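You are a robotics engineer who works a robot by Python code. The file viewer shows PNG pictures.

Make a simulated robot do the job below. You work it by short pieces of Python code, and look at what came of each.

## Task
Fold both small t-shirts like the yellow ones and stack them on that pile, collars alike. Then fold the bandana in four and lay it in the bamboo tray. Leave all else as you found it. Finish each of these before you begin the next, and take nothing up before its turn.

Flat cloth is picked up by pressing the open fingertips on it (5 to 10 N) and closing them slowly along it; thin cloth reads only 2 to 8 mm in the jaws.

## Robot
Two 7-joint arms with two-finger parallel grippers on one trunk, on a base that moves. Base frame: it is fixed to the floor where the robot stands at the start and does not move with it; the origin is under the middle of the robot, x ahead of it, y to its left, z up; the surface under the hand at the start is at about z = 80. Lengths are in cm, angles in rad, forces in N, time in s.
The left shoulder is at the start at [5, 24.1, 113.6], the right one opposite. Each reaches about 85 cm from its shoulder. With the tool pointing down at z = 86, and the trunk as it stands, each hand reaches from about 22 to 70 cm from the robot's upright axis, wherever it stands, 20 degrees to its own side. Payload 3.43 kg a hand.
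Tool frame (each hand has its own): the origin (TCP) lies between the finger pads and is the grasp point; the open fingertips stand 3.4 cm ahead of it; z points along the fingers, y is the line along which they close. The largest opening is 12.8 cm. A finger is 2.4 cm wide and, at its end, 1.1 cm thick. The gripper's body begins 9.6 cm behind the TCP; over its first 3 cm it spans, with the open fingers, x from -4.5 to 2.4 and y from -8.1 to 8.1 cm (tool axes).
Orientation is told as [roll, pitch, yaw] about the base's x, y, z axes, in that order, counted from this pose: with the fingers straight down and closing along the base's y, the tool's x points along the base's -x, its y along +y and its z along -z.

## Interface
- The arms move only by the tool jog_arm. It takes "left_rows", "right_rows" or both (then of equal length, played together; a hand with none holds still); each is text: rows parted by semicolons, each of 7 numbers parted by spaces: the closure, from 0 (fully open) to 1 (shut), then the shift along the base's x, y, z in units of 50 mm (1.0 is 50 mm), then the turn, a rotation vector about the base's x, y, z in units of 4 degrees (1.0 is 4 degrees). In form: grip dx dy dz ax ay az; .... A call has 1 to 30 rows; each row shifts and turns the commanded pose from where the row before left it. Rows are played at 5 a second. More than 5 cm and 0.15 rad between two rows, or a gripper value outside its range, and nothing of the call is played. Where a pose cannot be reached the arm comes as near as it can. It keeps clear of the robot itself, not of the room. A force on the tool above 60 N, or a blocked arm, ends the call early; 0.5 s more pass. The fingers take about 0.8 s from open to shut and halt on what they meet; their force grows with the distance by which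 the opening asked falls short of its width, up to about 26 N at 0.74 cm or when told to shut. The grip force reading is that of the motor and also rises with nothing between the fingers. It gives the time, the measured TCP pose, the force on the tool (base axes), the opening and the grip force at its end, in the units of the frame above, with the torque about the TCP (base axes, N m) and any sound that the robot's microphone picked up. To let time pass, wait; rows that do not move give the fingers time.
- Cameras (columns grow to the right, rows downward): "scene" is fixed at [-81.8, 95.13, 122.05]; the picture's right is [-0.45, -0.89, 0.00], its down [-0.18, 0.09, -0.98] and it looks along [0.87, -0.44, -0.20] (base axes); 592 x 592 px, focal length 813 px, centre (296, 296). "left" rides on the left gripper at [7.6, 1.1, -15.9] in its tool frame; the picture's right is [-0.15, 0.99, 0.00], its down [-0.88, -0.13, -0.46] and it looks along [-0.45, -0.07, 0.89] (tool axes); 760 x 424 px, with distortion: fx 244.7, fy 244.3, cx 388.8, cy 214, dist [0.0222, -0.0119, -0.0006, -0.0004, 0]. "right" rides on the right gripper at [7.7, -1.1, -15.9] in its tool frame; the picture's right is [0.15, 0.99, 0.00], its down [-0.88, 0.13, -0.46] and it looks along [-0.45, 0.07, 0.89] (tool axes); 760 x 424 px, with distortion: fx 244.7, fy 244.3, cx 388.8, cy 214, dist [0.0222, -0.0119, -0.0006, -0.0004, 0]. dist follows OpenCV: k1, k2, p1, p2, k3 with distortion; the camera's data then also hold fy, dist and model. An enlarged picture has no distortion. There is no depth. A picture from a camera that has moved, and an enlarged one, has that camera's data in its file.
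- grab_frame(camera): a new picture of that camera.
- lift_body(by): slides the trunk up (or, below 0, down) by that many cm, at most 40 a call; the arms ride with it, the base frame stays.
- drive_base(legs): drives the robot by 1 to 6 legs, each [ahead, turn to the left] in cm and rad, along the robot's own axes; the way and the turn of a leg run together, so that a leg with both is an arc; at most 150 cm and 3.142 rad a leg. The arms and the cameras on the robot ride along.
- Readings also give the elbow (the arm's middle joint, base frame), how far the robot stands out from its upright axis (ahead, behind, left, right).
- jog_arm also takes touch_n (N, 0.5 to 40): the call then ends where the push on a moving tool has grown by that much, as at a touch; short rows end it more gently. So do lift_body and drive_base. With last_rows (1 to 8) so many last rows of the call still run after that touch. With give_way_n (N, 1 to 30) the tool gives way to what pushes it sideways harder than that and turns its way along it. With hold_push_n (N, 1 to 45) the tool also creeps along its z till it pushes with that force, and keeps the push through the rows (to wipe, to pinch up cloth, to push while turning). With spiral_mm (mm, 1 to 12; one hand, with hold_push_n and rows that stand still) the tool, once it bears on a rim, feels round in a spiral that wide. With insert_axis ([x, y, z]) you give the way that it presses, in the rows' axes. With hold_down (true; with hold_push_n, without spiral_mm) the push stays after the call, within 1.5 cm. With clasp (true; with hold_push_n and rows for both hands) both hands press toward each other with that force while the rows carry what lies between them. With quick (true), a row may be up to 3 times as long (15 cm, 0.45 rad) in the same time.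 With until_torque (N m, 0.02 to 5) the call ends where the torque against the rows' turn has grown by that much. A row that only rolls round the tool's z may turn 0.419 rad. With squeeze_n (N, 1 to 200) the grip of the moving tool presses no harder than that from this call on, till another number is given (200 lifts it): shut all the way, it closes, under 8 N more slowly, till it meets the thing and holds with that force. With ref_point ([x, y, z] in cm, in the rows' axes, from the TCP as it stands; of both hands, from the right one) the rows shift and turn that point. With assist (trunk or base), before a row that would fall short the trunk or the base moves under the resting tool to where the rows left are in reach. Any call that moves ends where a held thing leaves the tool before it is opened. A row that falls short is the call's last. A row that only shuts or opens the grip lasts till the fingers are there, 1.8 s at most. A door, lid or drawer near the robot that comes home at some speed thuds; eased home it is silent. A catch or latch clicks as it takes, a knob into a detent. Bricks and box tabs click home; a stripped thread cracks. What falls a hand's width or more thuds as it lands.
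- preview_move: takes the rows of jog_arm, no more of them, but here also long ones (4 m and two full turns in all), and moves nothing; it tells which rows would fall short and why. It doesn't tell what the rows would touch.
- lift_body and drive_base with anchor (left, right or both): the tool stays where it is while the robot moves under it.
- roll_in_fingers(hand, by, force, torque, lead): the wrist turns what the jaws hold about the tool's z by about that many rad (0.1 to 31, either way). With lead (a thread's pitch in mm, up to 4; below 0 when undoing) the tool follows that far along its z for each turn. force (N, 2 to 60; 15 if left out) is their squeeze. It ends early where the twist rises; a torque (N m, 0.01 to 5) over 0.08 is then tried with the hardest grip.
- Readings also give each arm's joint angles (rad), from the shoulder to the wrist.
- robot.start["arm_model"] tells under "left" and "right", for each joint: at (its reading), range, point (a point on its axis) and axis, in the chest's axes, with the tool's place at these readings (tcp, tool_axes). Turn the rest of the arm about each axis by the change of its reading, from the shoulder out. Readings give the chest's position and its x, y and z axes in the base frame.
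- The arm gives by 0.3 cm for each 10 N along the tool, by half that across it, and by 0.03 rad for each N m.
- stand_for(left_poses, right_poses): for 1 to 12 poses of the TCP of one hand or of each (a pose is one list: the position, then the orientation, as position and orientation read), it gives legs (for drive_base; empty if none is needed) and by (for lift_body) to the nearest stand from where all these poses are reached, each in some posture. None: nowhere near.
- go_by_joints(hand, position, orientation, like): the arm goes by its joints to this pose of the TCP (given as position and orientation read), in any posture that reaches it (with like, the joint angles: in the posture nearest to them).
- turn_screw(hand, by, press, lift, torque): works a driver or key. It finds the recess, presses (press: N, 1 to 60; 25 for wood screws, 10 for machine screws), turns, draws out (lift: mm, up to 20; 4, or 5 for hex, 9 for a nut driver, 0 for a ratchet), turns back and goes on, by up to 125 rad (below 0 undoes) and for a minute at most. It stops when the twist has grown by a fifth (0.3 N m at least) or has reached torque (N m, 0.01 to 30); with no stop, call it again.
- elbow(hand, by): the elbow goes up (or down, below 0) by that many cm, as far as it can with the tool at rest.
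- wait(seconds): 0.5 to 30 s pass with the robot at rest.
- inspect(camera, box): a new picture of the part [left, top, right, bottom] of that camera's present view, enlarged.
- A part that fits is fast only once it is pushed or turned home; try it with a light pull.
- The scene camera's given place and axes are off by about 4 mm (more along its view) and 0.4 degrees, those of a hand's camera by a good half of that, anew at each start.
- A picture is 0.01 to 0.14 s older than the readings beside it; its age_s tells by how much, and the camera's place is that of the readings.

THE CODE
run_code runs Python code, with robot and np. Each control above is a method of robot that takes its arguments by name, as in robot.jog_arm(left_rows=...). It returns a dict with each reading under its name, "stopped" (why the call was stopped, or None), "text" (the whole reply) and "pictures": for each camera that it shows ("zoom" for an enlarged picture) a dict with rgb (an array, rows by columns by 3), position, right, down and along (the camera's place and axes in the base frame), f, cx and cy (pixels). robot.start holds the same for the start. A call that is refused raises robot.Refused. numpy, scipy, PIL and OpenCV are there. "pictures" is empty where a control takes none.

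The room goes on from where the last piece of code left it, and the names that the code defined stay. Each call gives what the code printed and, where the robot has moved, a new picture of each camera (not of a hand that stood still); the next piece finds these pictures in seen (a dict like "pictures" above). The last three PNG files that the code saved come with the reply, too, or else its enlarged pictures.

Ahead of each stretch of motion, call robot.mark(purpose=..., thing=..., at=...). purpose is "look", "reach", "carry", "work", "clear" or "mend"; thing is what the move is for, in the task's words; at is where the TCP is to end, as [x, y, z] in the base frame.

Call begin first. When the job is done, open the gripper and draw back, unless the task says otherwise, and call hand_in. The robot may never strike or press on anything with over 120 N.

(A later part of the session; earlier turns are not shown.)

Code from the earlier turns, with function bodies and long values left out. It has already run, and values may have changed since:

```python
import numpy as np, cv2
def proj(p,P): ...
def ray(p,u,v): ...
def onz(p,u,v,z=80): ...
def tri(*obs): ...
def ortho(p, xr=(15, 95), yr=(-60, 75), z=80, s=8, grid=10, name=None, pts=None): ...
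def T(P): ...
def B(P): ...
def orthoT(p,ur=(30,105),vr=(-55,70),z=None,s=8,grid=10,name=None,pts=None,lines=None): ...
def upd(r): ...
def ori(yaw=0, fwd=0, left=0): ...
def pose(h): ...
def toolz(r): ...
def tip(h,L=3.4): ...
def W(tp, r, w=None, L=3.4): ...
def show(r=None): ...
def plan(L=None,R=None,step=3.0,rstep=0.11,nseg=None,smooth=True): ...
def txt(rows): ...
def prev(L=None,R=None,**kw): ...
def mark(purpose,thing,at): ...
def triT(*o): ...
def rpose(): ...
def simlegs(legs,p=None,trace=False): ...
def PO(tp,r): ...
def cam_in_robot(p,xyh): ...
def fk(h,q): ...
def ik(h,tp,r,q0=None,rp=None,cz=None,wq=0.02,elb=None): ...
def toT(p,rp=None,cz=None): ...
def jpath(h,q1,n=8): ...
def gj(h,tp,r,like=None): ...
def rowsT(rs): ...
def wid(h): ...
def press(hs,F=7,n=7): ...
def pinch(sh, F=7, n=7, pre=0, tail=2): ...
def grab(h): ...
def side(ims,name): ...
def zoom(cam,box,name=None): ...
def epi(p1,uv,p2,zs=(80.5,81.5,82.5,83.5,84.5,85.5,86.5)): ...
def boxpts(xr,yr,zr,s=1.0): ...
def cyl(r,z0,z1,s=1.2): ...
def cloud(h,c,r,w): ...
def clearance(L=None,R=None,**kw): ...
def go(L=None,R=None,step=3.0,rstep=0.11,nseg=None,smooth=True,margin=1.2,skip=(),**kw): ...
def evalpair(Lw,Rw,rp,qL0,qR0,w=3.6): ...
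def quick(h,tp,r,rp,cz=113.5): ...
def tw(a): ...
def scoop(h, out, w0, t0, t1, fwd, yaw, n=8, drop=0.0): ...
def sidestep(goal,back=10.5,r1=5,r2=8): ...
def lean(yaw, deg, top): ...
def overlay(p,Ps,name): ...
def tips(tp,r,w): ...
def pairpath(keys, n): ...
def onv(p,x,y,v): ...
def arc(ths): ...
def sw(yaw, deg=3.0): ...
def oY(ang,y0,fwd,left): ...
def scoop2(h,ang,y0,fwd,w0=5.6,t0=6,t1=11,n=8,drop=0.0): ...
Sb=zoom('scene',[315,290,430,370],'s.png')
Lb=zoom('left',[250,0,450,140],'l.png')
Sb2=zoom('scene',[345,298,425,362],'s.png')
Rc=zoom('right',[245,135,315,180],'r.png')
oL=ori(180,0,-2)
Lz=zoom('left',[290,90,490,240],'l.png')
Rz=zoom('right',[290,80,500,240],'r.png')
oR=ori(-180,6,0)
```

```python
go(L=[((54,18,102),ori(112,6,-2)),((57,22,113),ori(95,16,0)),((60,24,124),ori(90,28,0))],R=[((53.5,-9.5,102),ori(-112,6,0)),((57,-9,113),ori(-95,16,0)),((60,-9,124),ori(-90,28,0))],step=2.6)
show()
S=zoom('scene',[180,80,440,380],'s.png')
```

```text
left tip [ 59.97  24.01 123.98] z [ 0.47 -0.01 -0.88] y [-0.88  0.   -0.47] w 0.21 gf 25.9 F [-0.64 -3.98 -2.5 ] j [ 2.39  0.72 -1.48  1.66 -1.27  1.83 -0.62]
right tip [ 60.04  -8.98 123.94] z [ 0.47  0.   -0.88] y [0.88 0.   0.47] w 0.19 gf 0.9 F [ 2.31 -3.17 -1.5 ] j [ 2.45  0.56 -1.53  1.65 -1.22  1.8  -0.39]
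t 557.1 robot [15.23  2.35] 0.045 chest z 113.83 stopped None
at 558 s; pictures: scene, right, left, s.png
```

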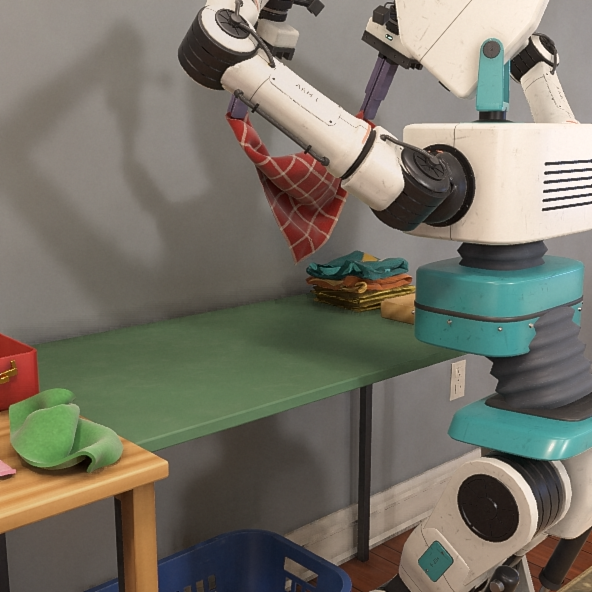

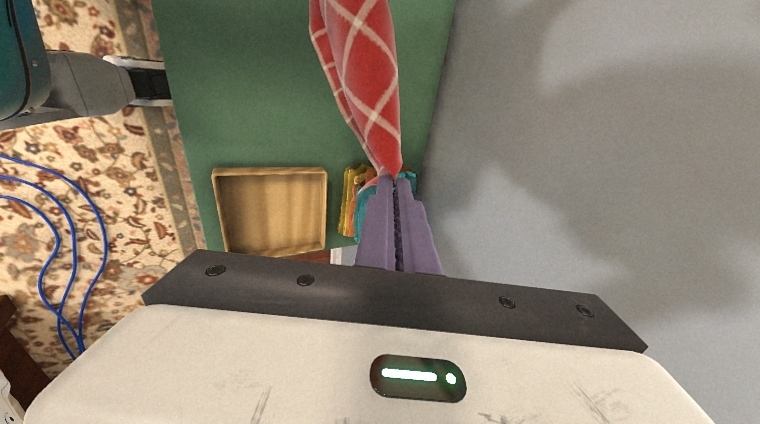

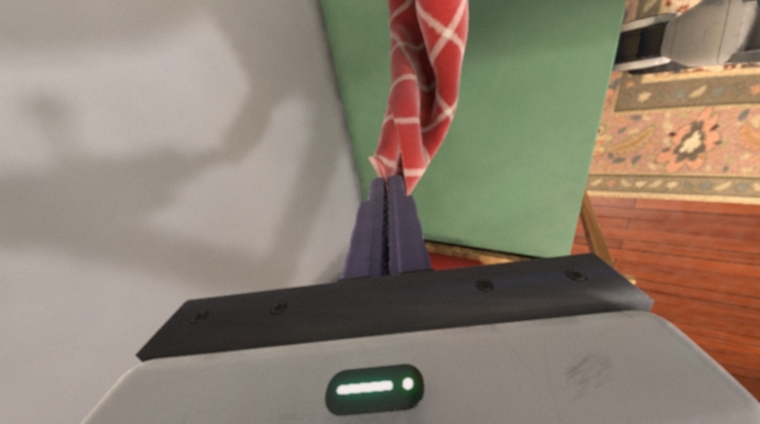

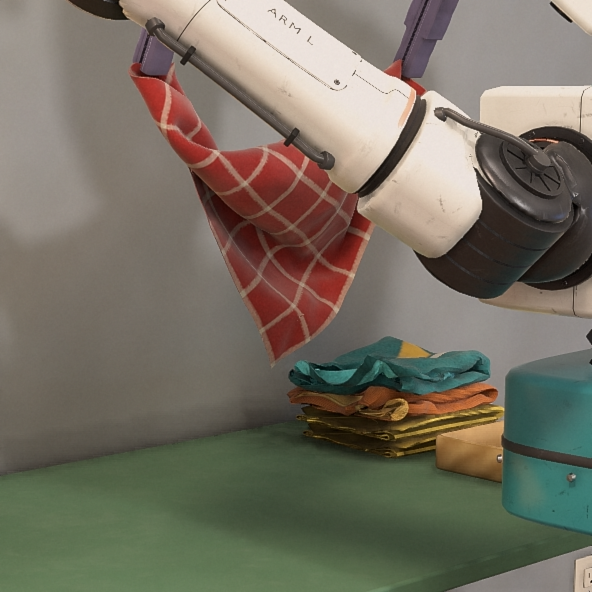

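```python
S=zoom('scene',[240,135,360,275],'s.png')
for xy in [(297,264),(262,166),(322,244),(238,116)]:
    p=seen['scene'];r=np.array(p['along'])+np.array(p['right'])*(xy[0]-p['cx'])/p['f']+np.array(p['down'])*(xy[1]-p['cy'])/p['f']
    c=T(np.array(p['position']));d=T(np.array(p['position'])+r)-c
    print(xy,[np.round(c+d*(u-c[0])/d[0],1) for u in (58,60,62)])
Rz=zoom('right',[280,0,440,200],'r.png');Lz=zoom('left',[340,0,500,210],'l.png')
```

```text
(297, 264) [array([58. , 11.3, 97.2]), array([60. ,  9.4, 96.7]), array([62. ,  7.5, 96.3])]
(262, 166) [array([ 58. ,  19.7, 115.6]), array([ 60. ,  18. , 115.5]), array([ 62. ,  16.3, 115.4])]
(322, 244) [array([ 58. ,   4.7, 100.3]), array([60. ,  2.7, 99.9]), array([62. ,  0.7, 99.5])]
(238, 116) [array([ 58. ,  25. , 124.2]), array([ 60. ,  23.3, 124.2]), array([ 62. ,  21.7, 124.2])]
at 558 s; pictures: s.png, r.png, l.png
```

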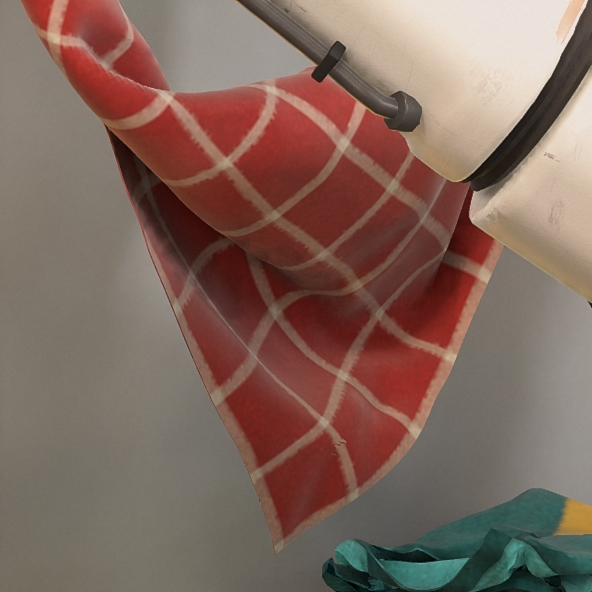

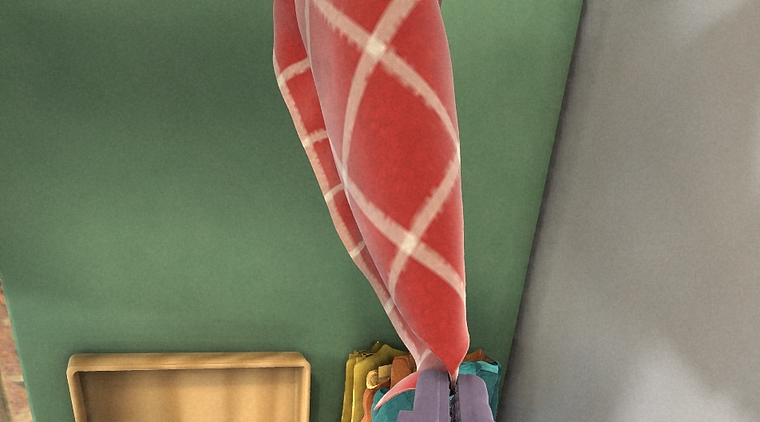

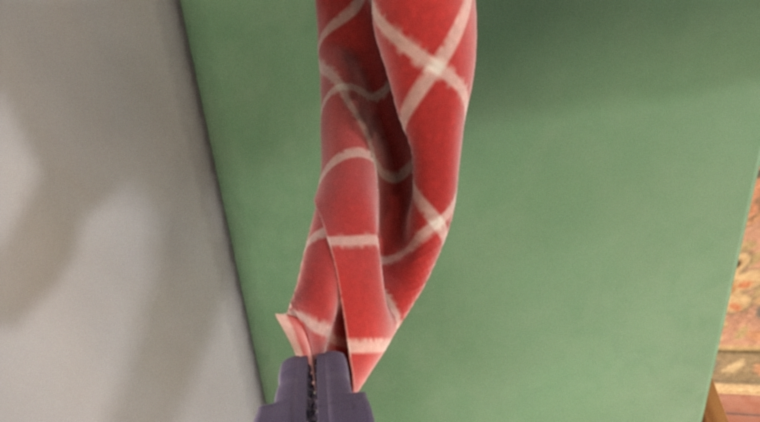

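```python
mark('mend','bandana',(66,-9,88))
go(L=[((50,23,114),ori(90,12,0)),((47.5,22.5,108.5),ori(90,5,0)),((52,22.5,103.5),ori(90,6,0)),((58,23,97.5),ori(90,8,0)),((63,23.5,93),ori(90,10,0))],
   R=[((50,-10,114),ori(-90,12,0)),((47.5,-10.5,108.5),ori(-90,5,0)),((52,-10.5,103.5),ori(-90,6,0)),((58.5,-10.5,96.5),ori(-90,8,0)),((66,-10,88),ori(-90,10,0))],step=2.4)
show()
S=zoom('scene',[230,240,420,390],'s.png')
```

```text
left tip [62.91 23.51 92.95] z [ 0.17  0.01 -0.99] y [-0.99 -0.   -0.17] w 0.21 gf 26.1 F [-0.48 -3.09  0.4 ] j [ 1.91  0.76 -1.81  1.86 -1.49  1.41 -0.53]
right tip [ 66.   -10.01  87.99] z [ 0.17  0.   -0.99] y [0.99 0.   0.17] w 0.19 gf 1.3 F [ 2.2  -3.55  0.3 ] j [ 1.85  0.61 -1.9   1.78 -1.54  1.3  -0.38]
t 562.6 robot [15.23  2.35] 0.045 chest z 113.85 stopped None
at 563 s; pictures: scene, right, left, s.png
```

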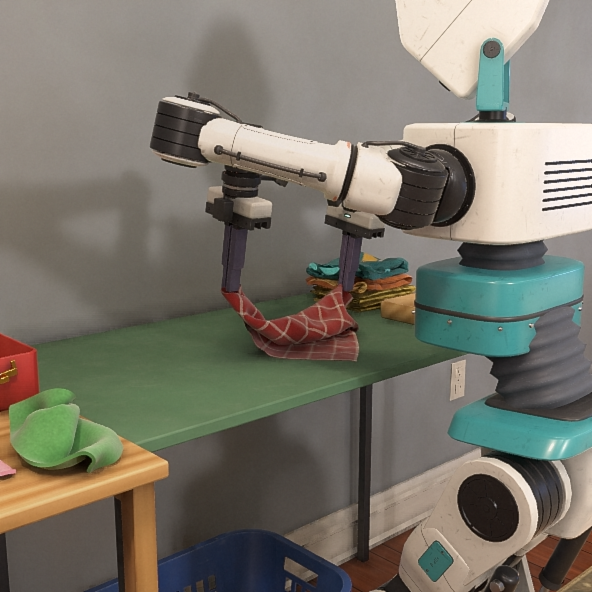

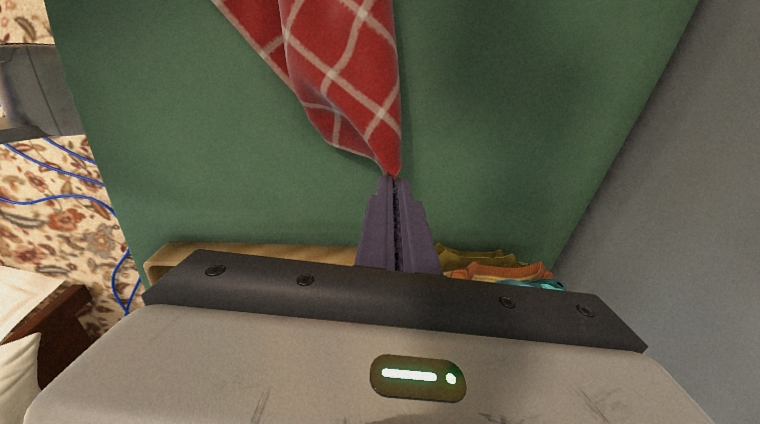

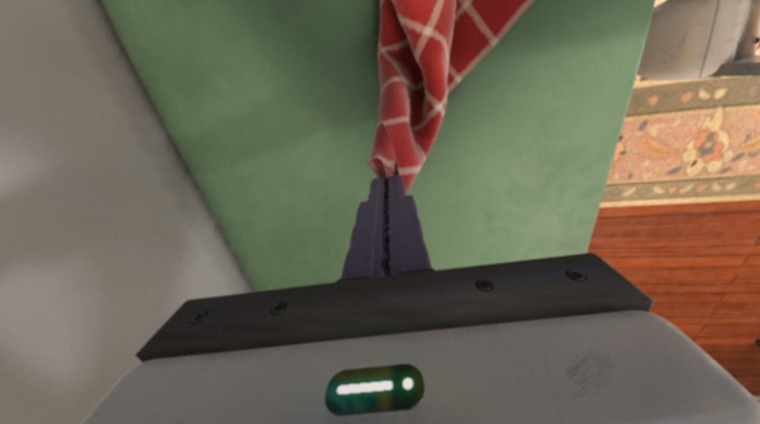

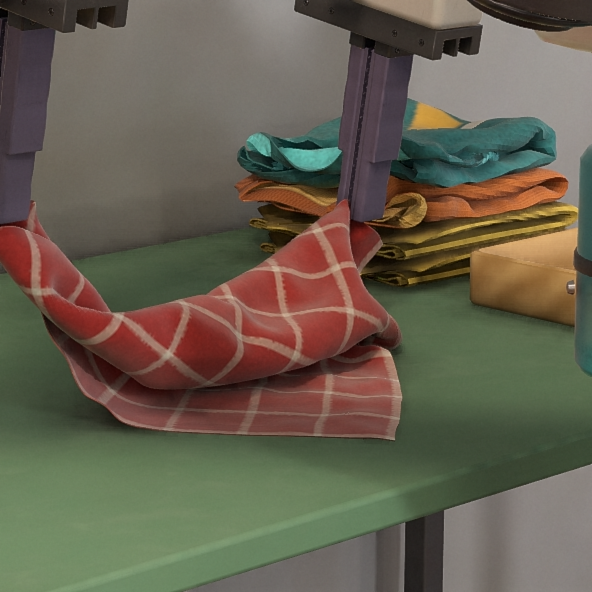

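```python
Dp=T(onz(S,395,440,80.25));print(Dp,T(onz(S,245,434,80.25)),T(onz(S,401,400,80.25)))
go(R=[((68,-11,84),ori(-90,10,0)),((68.3,-11.3,83.6),ori(-90,10,0),2.6)],step=1.8,smooth=False)
mark('reach','bandana',(Dp[0]+1,Dp[1]+0.5,84))
go(R=[((66,-11,89),ori(-95,8,0),2.8),((55,-3,91),ori(-115,3,2),2.8),((Dp[0]+1.3,Dp[1]+0.3,85),ori(-135,0,0),2.8)],step=2.6)
show()
S=zoom('scene',[230,240,420,390],'s.png')
Rz=zoom('right',[280,60,520,240],'r.png')
pr=grab('right');orthoT(pr,(39,66),(-6,26),z=80.25,s=22,grid=2,name='o1.png');
```

```text
[45.49  7.92 80.25] [52.44 13.5  80.25] [51.3   1.09 80.25]
clearance {'hands': (1.4, 13)}
left tip [62.94 23.51 92.98] z [ 0.17  0.01 -0.99] y [-0.99 -0.   -0.17] w 0.21 gf 25.8 F [-0.31 -1.78 -0.3 ] j [ 1.91  0.76 -1.81  1.86 -1.49  1.41 -0.53]
right tip [46.79  8.3  85.01] z [ 0. -0. -1.] y [ 0.71 -0.71  0.  ] w 2.9 gf 0.1 F [ 3.94 -6.87 -0.1 ] j [ 1.85  0.05 -1.87  1.89 -1.38  1.23  1.02]
t 567.8 robot [15.23  2.35] 0.045 chest z 113.94 stopped None
at 568 s; pictures: scene, right, s.png, r.png, o1.png
```

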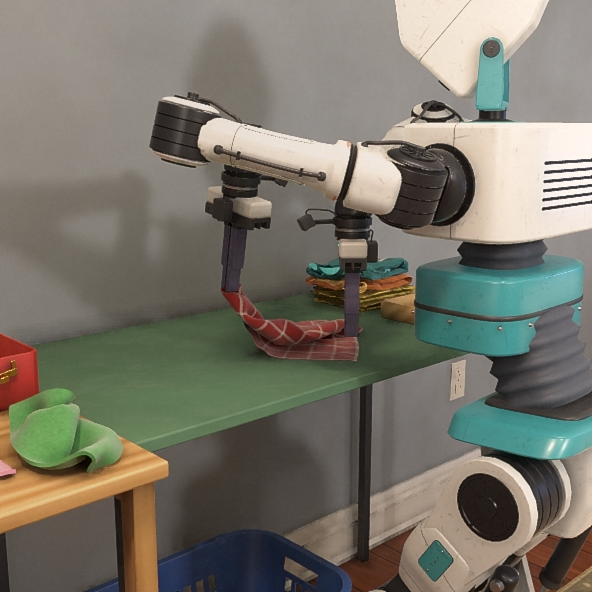

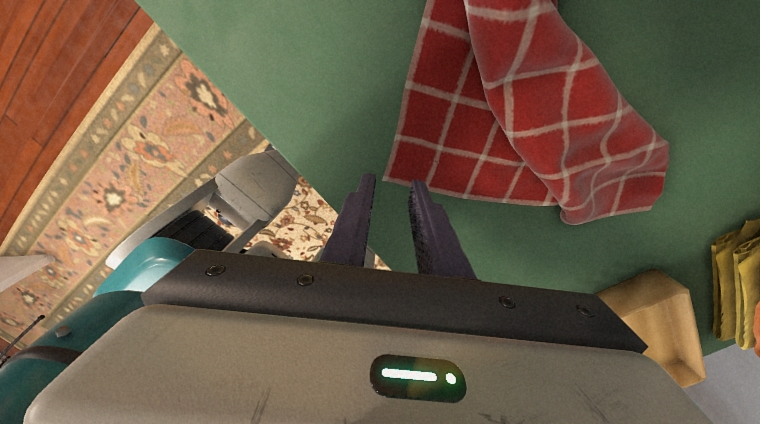

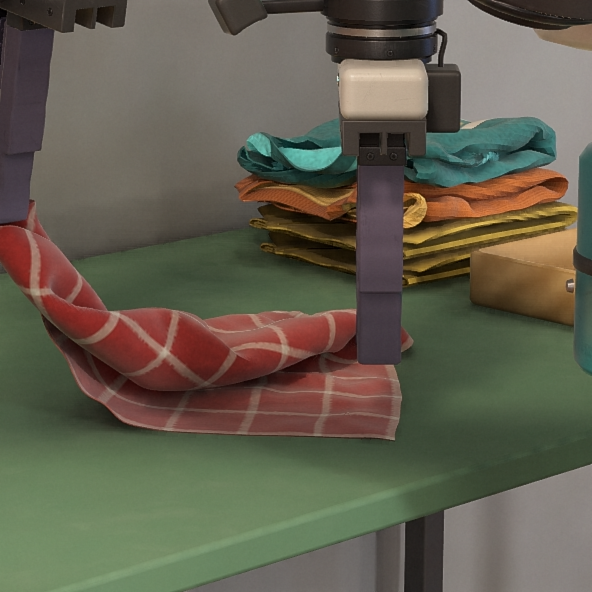

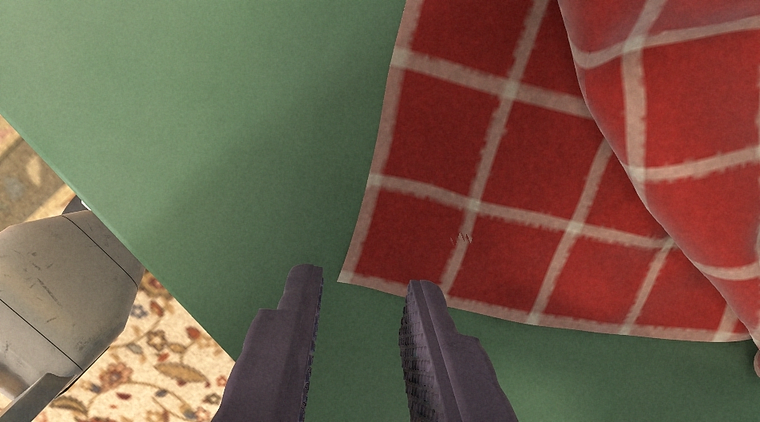

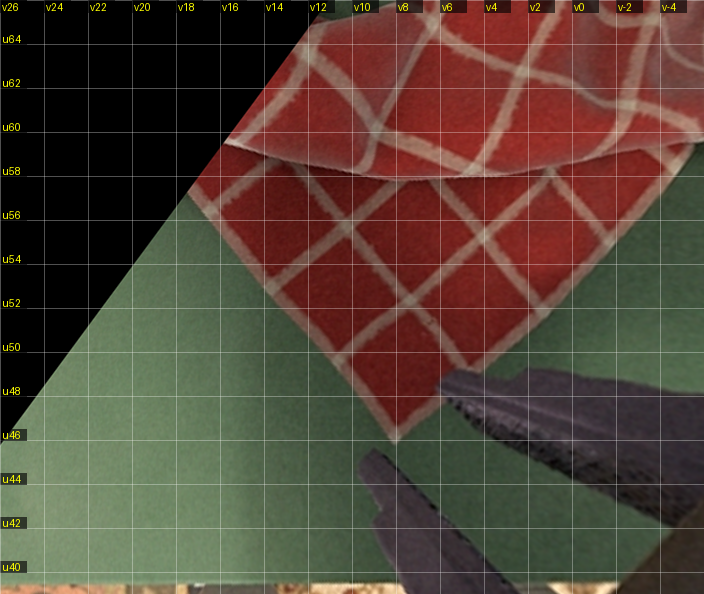

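```python
oR=ori(-143,0,0)
go(R=[((47.2,8.3,82.3),oR,2.8),((47.2,8.3,80.35),oR,2.8)],step=1.4,margin=0.8)
pinch({'right':(0.72,-1.0)},F=7,pre=4,n=7)
show()
mark('work','bandana',(62,-7,120))
go(L=[((62.9,23.5,94),ori(90,10,0)),((62.5,23.5,99),ori(90,12,0)),((62,22.5,109),ori(90,18,0)),((62,22,120),ori(90,28,0))],
   R=[((48.5,6,84),ori(-138,0,0)),((53,0,95),ori(-118,5,0)),((58,-5,108),ori(-98,16,0)),((62,-7,120),ori(-90,28,0))],step=2.4,margin=0.8)
show()
S=zoom('scene',[180,90,420,350],'s.png')
```

```text
clearance {'hands': (3.4, 0)}
left tip [62.89 23.53 93.  ] z [ 0.17  0.01 -0.99] y [-0.99 -0.   -0.17] w 0.21 gf 26.1 F [-0.35 -2.29  0.1 ] j [ 1.91  0.76 -1.81  1.86 -1.49  1.41 -0.53]
right tip [47.87  7.43 80.09] z [-0.    0.01 -1.  ] y [ 0.6  -0.8  -0.01] w 0.0 gf 3.0 F [ 1.86 -2.93  8.9 ] j [ 1.77  0.07 -1.97  1.87 -1.49  1.13  1.15]
t 571.7 robot [15.22  2.35] 0.045 chest z 113.95 stopped None
clearance {'hands': (1.7, 4)}
left tip [ 62.06  22.04 119.96] z [ 0.47  0.   -0.88] y [-0.88 -0.   -0.47] w 0.21 gf 26.6 F [-0.44 -3.31 -2.4 ] j [ 2.35  0.69 -1.56  1.72 -1.31  1.71 -0.56]
right tip [ 62.08  -7.16 119.69] z [ 0.47 -0.01 -0.88] y [ 0.88 -0.01  0.47] w 0.0 gf 2.7 F [ 2.28 -3.99 -1.1 ] j [ 2.36  0.53 -1.55  1.71 -1.3   1.74 -0.33]
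t 576.4 robot [15.23  2.35] 0.045 chest z 113.81 stopped None
at 577 s; pictures: scene, right, left, s.png
```

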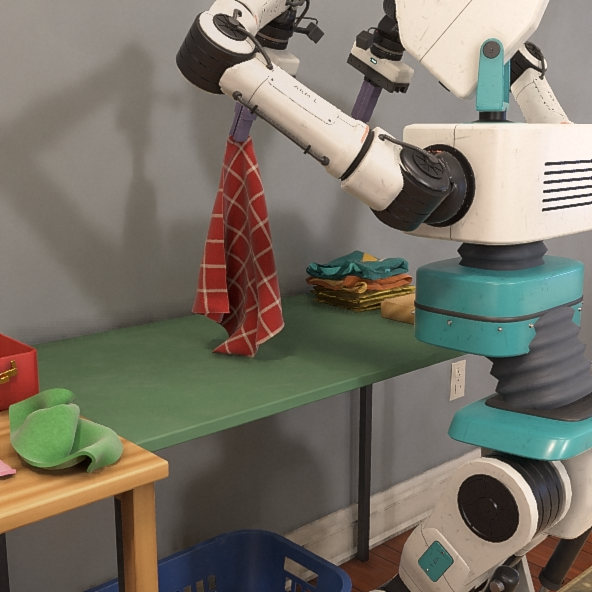

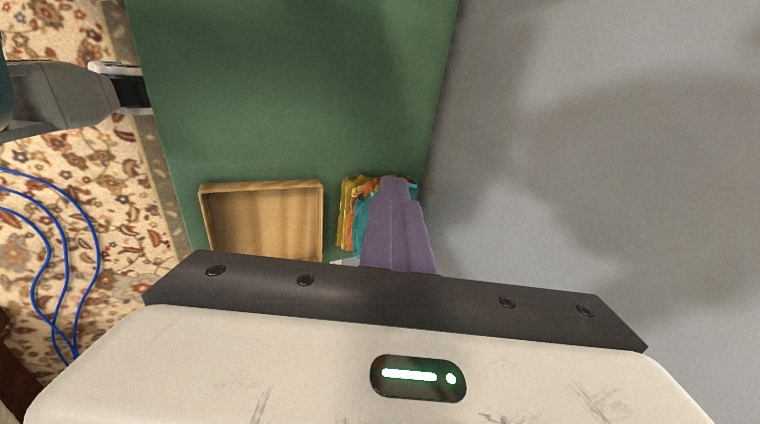

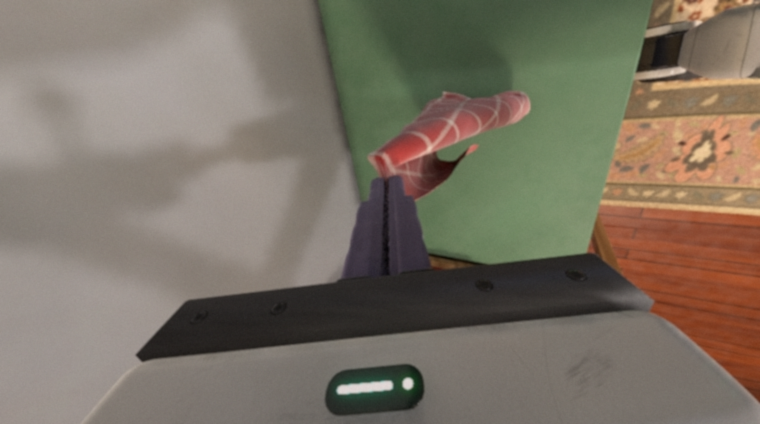

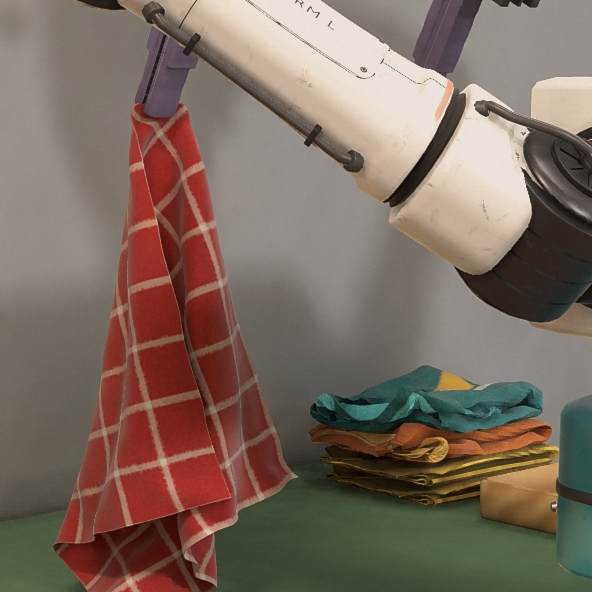

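```python
S=zoom('scene',[185,255,300,370],'s.png');Lz=zoom('left',[360,70,550,210],'l.png')
```

```text
at 581 s; pictures: s.png, l.png
```

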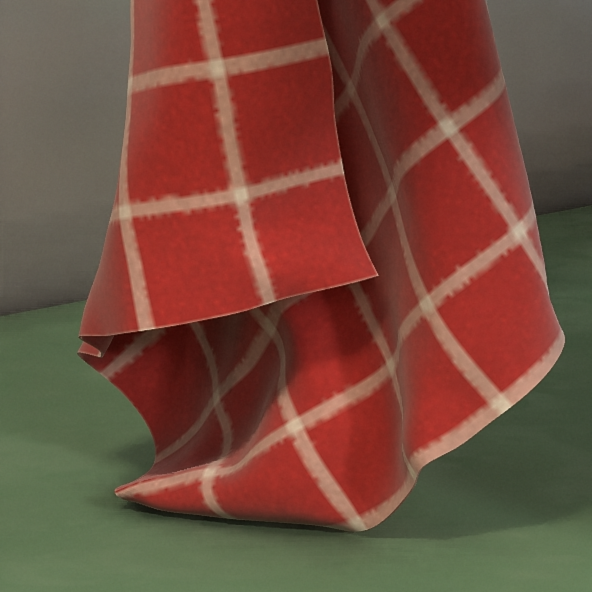

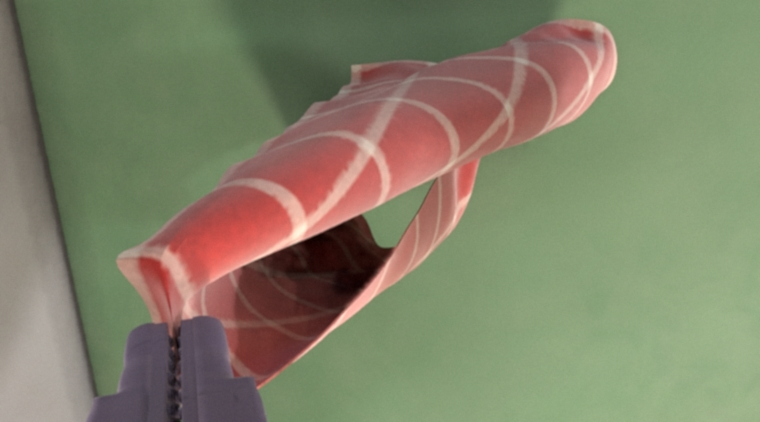

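```python
print('B',triT((S,377,276),(Lz,481,160)))
print('cone',triT((S,563,343),(Lz,616,55)))
for z in (84,86,88,90): print(z,np.round(T(onz(Lz,352,66,z)),1))
mark('mend','bandana',(58,1,95))
go(R=[((60,-6,108),ori(-60,18,8),3),((57,0,96),ori(-15,10,22),3)],step=2.7,rstep=0.13)
show()
```

```text
B (array([58.26, 21.42, 90.24]), [0.6, 0.6])
cone (array([52.48, 17.34, 88.05]), [0.21, 0.21])
84 [67.7 16.5 84. ]
86 [67.1 16.4 86. ]
88 [66.5 16.3 88. ]
90 [65.9 16.2 90. ]
left tip [ 62.1   21.96 119.98] z [ 0.47 -0.   -0.88] y [-0.88 -0.   -0.47] w 0.21 gf 25.7 F [-0.16 -1.62 -1.7 ] j [ 2.35  0.7  -1.56  1.73 -1.31  1.71 -0.56]
right tip [57.   -0.04 96.  ] z [ 0.17  0.38 -0.91] y [0.22 0.89 0.41] w 3.0 gf 0.1 F [ 1.34 -0.39  0.5 ] j [ 1.8   0.74 -1.59  2.11 -1.47  1.2  -1.44]
t 585.2 robot [15.23  2.35] 0.045 chest z 113.8 stopped None
at 585 s; pictures: scene, right
```

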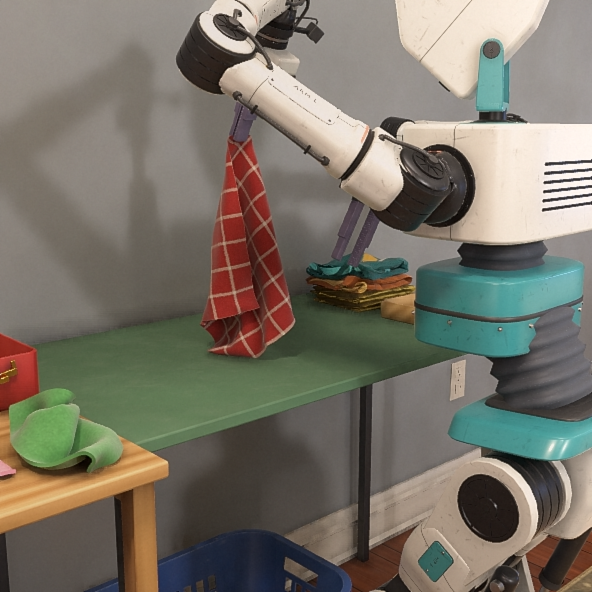

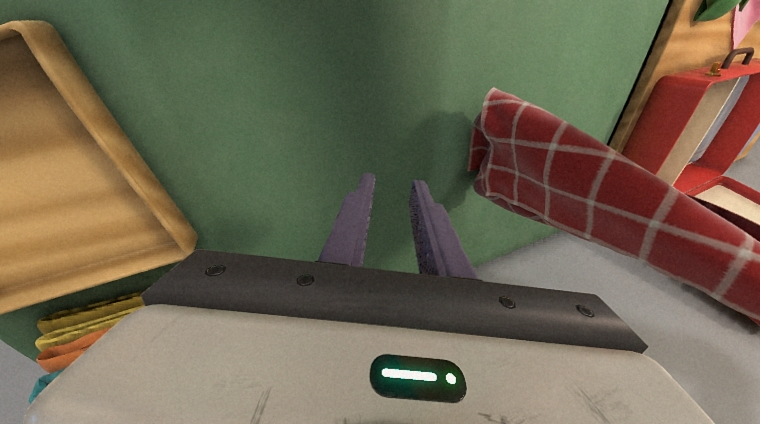

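```python
upd(robot.wait(seconds=3))
Rz=zoom('right',[440,60,680,260],'r.png');S=zoom('scene',[185,255,305,375],'s.png');Lz=zoom('left',[360,60,560,210],'l.png')
```

```text
at 588 s; pictures: scene, r.png, s.png, l.png
```

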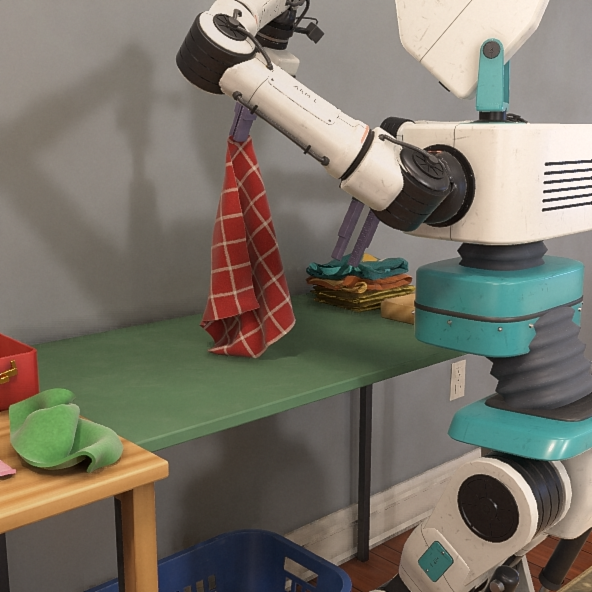

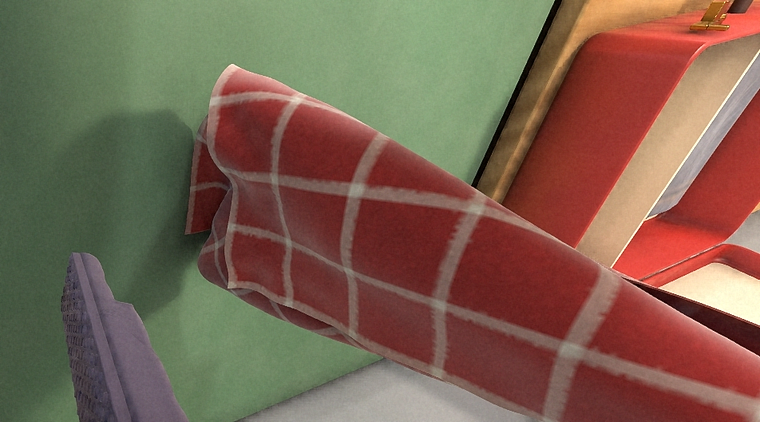

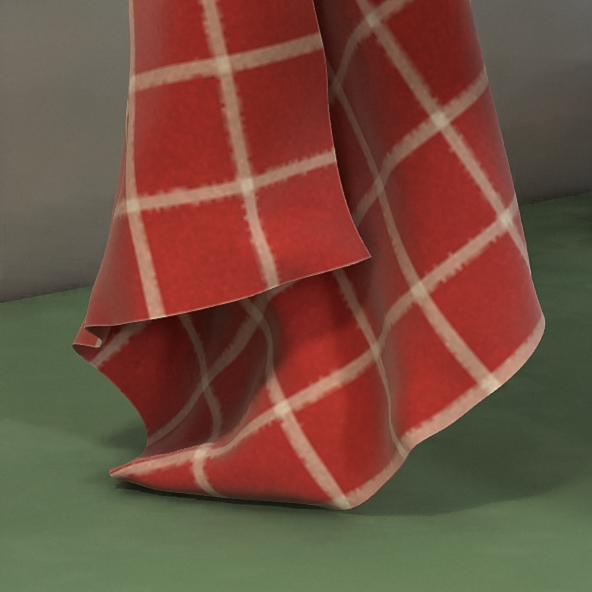

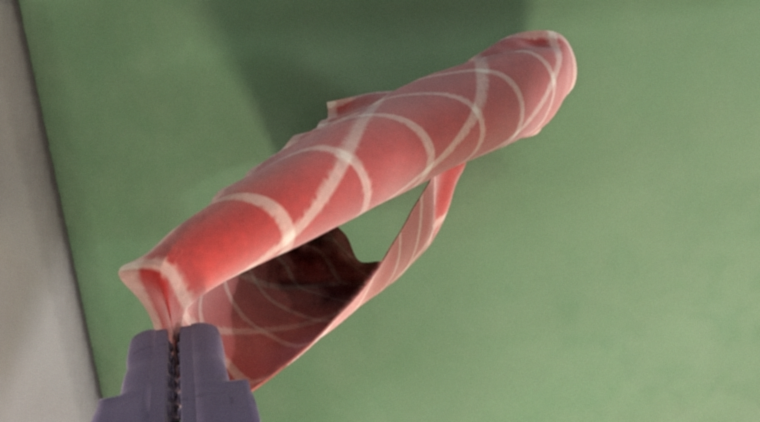

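```python
mark('mend','bandana',(62,20,122))
go(L=[((62,21.5,126.5),ori(100,32,0)),((62,20.5,127),ori(135,32,0)),((62,20,126),ori(160,32,0)),((62,20,122),ori(162,30,0))],
   R=[((57,-0.5,96),ori(-35,8,26),3),((57,-1,96),ori(-58,5,32),3),((57,-1,96),ori(-78,2,36),3),((57,-1,96),ori(-90,0,40),3)],step=1.5,rstep=0.06)
upd(robot.wait(seconds=2))
show()
Rz=zoom('right',[250,0,550,200],'r.png');S=zoom('scene',[190,245,320,375],'s.png');Lz=zoom('left',[300,40,560,220],'l.png')
```

```text
left tip [ 61.95  20.04 122.07] z [ 0.5  -0.   -0.87] y [-0.27 -0.95 -0.15] w 0.21 gf 26.1 F [ 0.24 -3.82 -0.4 ] j [ 2.46  0.64 -1.65  1.69 -1.25  1.65  0.7 ]
right tip [56.97 -0.95 96.01] z [ 0.    0.64 -0.77] y [ 1. -0.  0.] w 3.0 gf 0.0 F [ 2.51 -1.77  0.8 ] j [ 1.65  0.95 -1.57  2.03 -1.17  0.99 -0.54]
t 597.1 robot [15.23  2.35] 0.045 chest z 113.88 stopped None
at 597 s; pictures: scene, right, left, r.png, s.png, l.png
```

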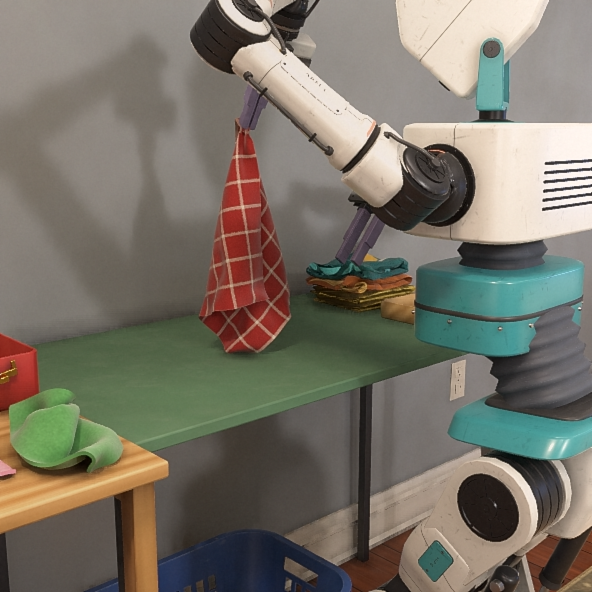

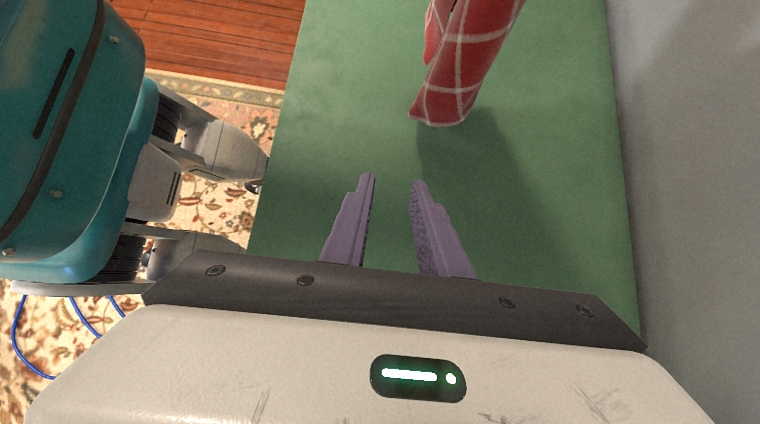

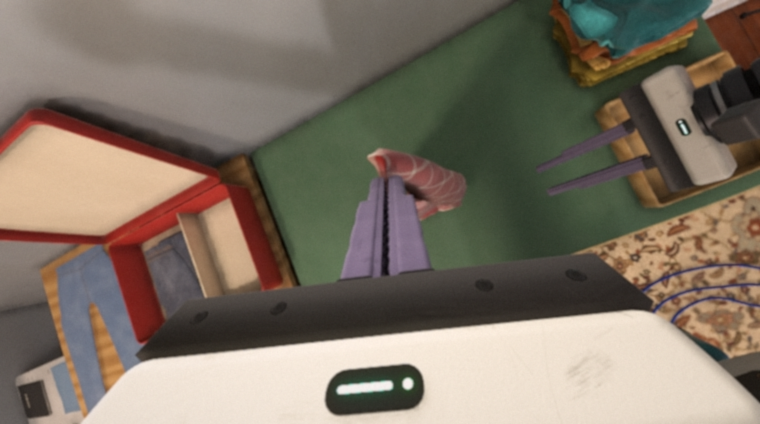

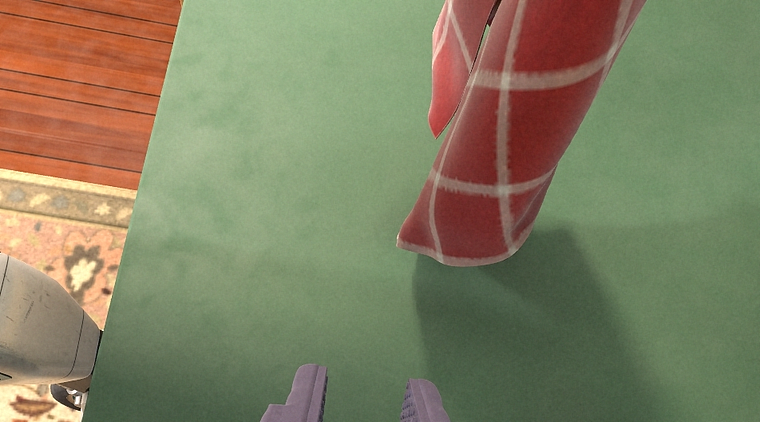

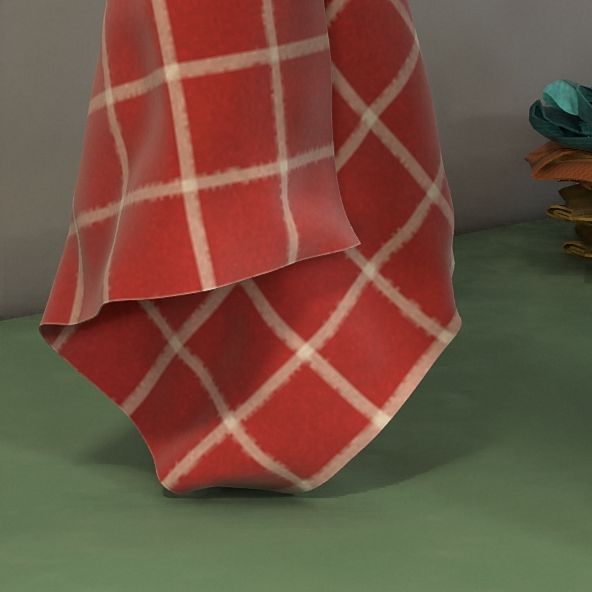

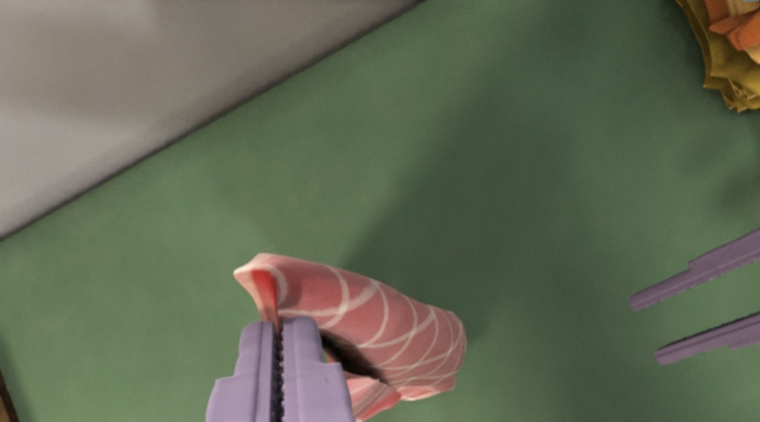

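```python
print('B',triT((Rz,436,138),(S,360,244)))
print('edge stripe1',triT((Rz,473,73),(S,333,151)))
print('flap cross',triT((Rz,447,8),(S,284,166)), epi(S,(284,166),Rz,zs=(93,94,95,96)))
print('wall corner',triT((Rz,398,243),(S,460,322)))
print('wall',triT((Rz,434,178),(S,437,190)),triT((Rz,472,78),(S,418,40)))
for uv in [(372,268),(370,118),(305,352)]:
    print(uv); epi(S,uv,Rz,zs=(86,88,90,92,94,96,98))
```

```text
B (array([59.88, 16.83, 91.19]), [0.19, 0.19])
edge stripe1 (array([60.82, 17.36, 94.97]), [0.14, 0.14])
  z 93 [67.24 14.47] [572. 174.]
  z 94 [63.14 17.9 ] [508.  92.]
  z 95 [59.03 21.33] [442.   7.]
  z 96 [54.93 24.77] [373. -81.]
flap cross (array([59.25, 21.22, 95.01]), [0.07, 0.07]) None
wall corner (array([58.74, 12.39, 87.4 ]), [0.23, 0.23])
wall (array([59.69, 12.7 , 92.89]), [0.16, 0.16]) (array([60.12, 12.93, 98.88]), [0.25, 0.25])
(372, 268)
  z 86 [73.59  3.95] [610. 414.]
  z 88 [66.62 10.06] [520. 294.]
  z 90 [59.65 16.18] [424. 165.]
  z 92 [52.68 22.29] [321.  28.]
  z 94 [45.72 28.41] [ 210. -120.]
  z 96 [38.75 34.52] [  90. -280.]
  z 98 [31.78 40.63] [ -39. -452.]
(370, 118)
  z 86 [104.02 -22.67] [1130.  942.]
  z 88 [ 95.36 -15.08] [1015.  792.]
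  z 90 [86.71 -7.49] [892. 633.]
  z 92 [78.05  0.1 ] [761. 464.]
  z 94 [69.39  7.7 ] [622. 284.]
  z 96 [60.73 15.29] [473.  91.]
  z 98 [52.08 22.88] [ 313. -116.]
(305, 352)
  z 86 [63.02 16.97] [461. 208.]
  z 88 [56.63 22.37] [379. 100.]
  z 90 [50.25 27.76] [292. -16.]
  z 92 [43.87 33.15] [ 199. -141.]
  z 94 [37.49 38.54] [  98. -275.]
  z 96 [31.1  43.93] [ -12. -421.]
  z 98 [24.72 49.33] [-130. -579.]
at 597 s; pictures: none, as the robot has not moved
```

```python
oR=lean(-115,42,(-0.42,-0.91))
mark('reach','bandana',(59.9,18.1,91.3))
go(R=[((55.5,6,91.5),lean(-105,42,(-0.26,-0.97)),3.4),((57.2,12.3,89.2),oR,3.4),((59.3,16.8,88.9),oR,3.4)],step=1.8)
show()
Rz=zoom('right',[300,70,520,230],'r.png');S=zoom('scene',[210,245,320,365],'s.png')
```

```text
left tip [ 61.98  20.08 122.04] z [ 0.5  -0.   -0.87] y [-0.27 -0.95 -0.15] w 0.21 gf 26.3 F [-0.43 -4.35 -0.8 ] j [ 2.46  0.64 -1.65  1.68 -1.25  1.66  0.7 ]
right tip [59.3  16.82 88.89] z [ 0.28  0.61 -0.74] y [ 0.91 -0.42 -0.  ] w 3.4 gf 0.0 F [ 2.39 -3.61  0.2 ] j [ 1.54  0.38 -1.7   1.96 -2.09  0.83  0.69]
t 599.9 robot [15.23  2.35] 0.045 chest z 113.62 stopped None
at 601 s; pictures: scene, right, r.png, s.png
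```

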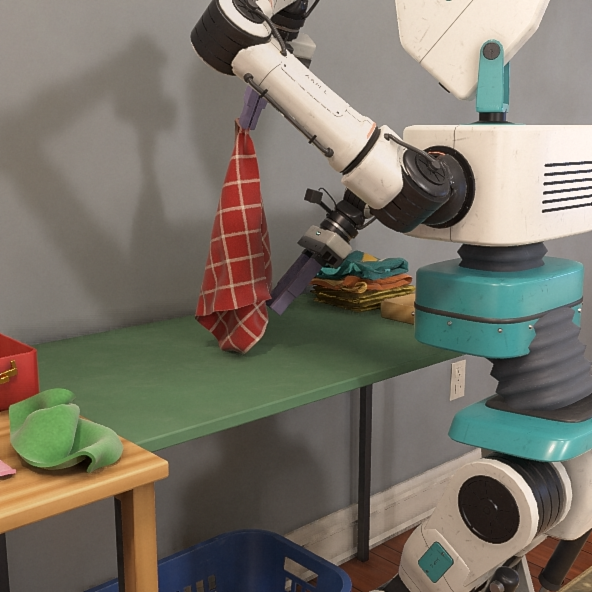

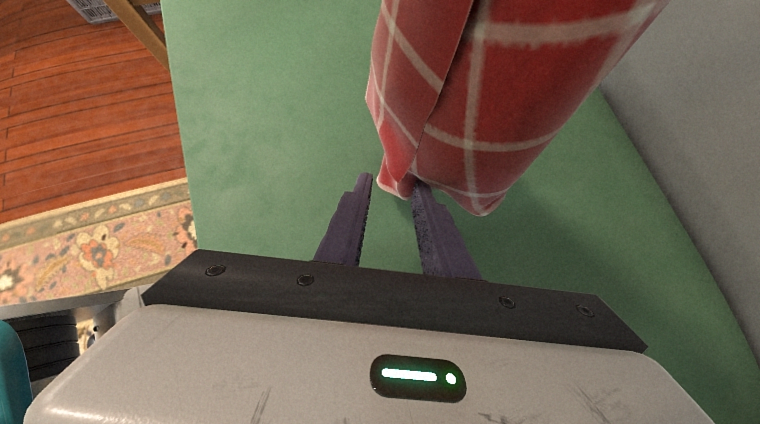

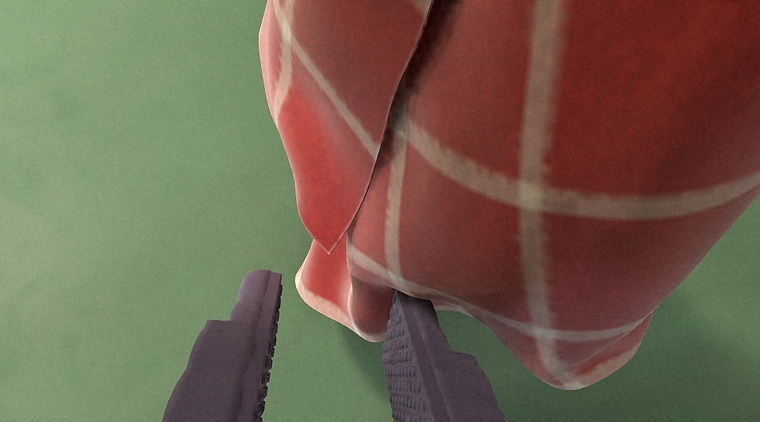

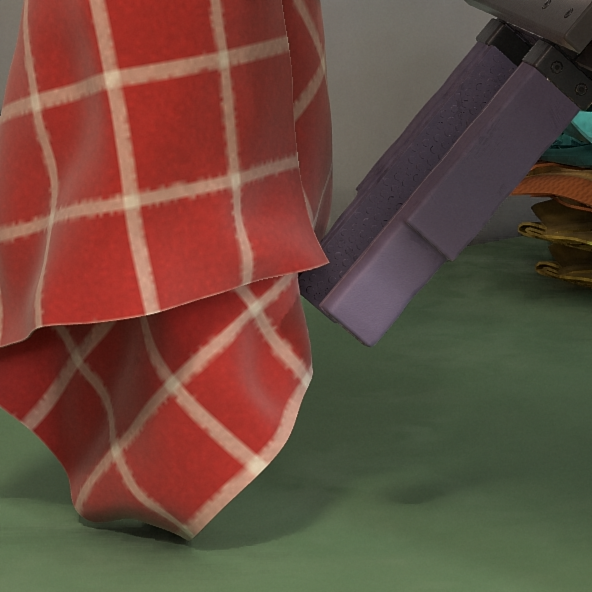

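```python
Bp,e=triT((Rz,329,254),(S,329,263));print(Bp,e)
print(triT((Rz,377,160),(S,298,163)))
z=toolz(oR);y=np.array([0.91,-0.42,0]);x=np.cross(y,z); x*=np.sign(x[2])
print('B rel',[(Bp-tip('right'))@a for a in (z,y,x)])
tg=Bp+z*1.7+x*0.9+y*0.25; print(tg)
go(R=[(tg,oR,3.4)],step=0.9)
show()
Rz=zoom('right',[300,70,520,230],'r.png');S=zoom('scene',[210,245,320,365],'s.png')
```

```text
[59.04 17.35 91.56] [0.55, 0.55]
(array([60.03, 17.8 , 95.29]), [0.41, 0.41])
B rel [np.float64(-1.7310178425613674), np.float64(-0.4586585682640928), np.float64(2.0688567713798722)]
[60.03 18.89 90.9 ]
left tip [ 61.98  20.05 122.02] z [ 0.5  -0.   -0.87] y [-0.27 -0.95 -0.15] w 0.21 gf 26.3 F [ 0.43 -4.6  -0.5 ] j [ 2.46  0.64 -1.65  1.69 -1.25  1.65  0.7 ]
right tip [60.08 18.85 90.88] z [ 0.28  0.61 -0.74] y [ 0.91 -0.42 -0.  ] w 3.4 gf 0.0 F [ 1.5  -5.23 -1.8 ] j [ 1.58  0.32 -1.68  1.89 -2.03  0.84  0.67]
t 602.4 robot [15.23  2.35] 0.045 chest z 113.92 stopped None
at 603 s; pictures: scene, right, r.png, s.png
```

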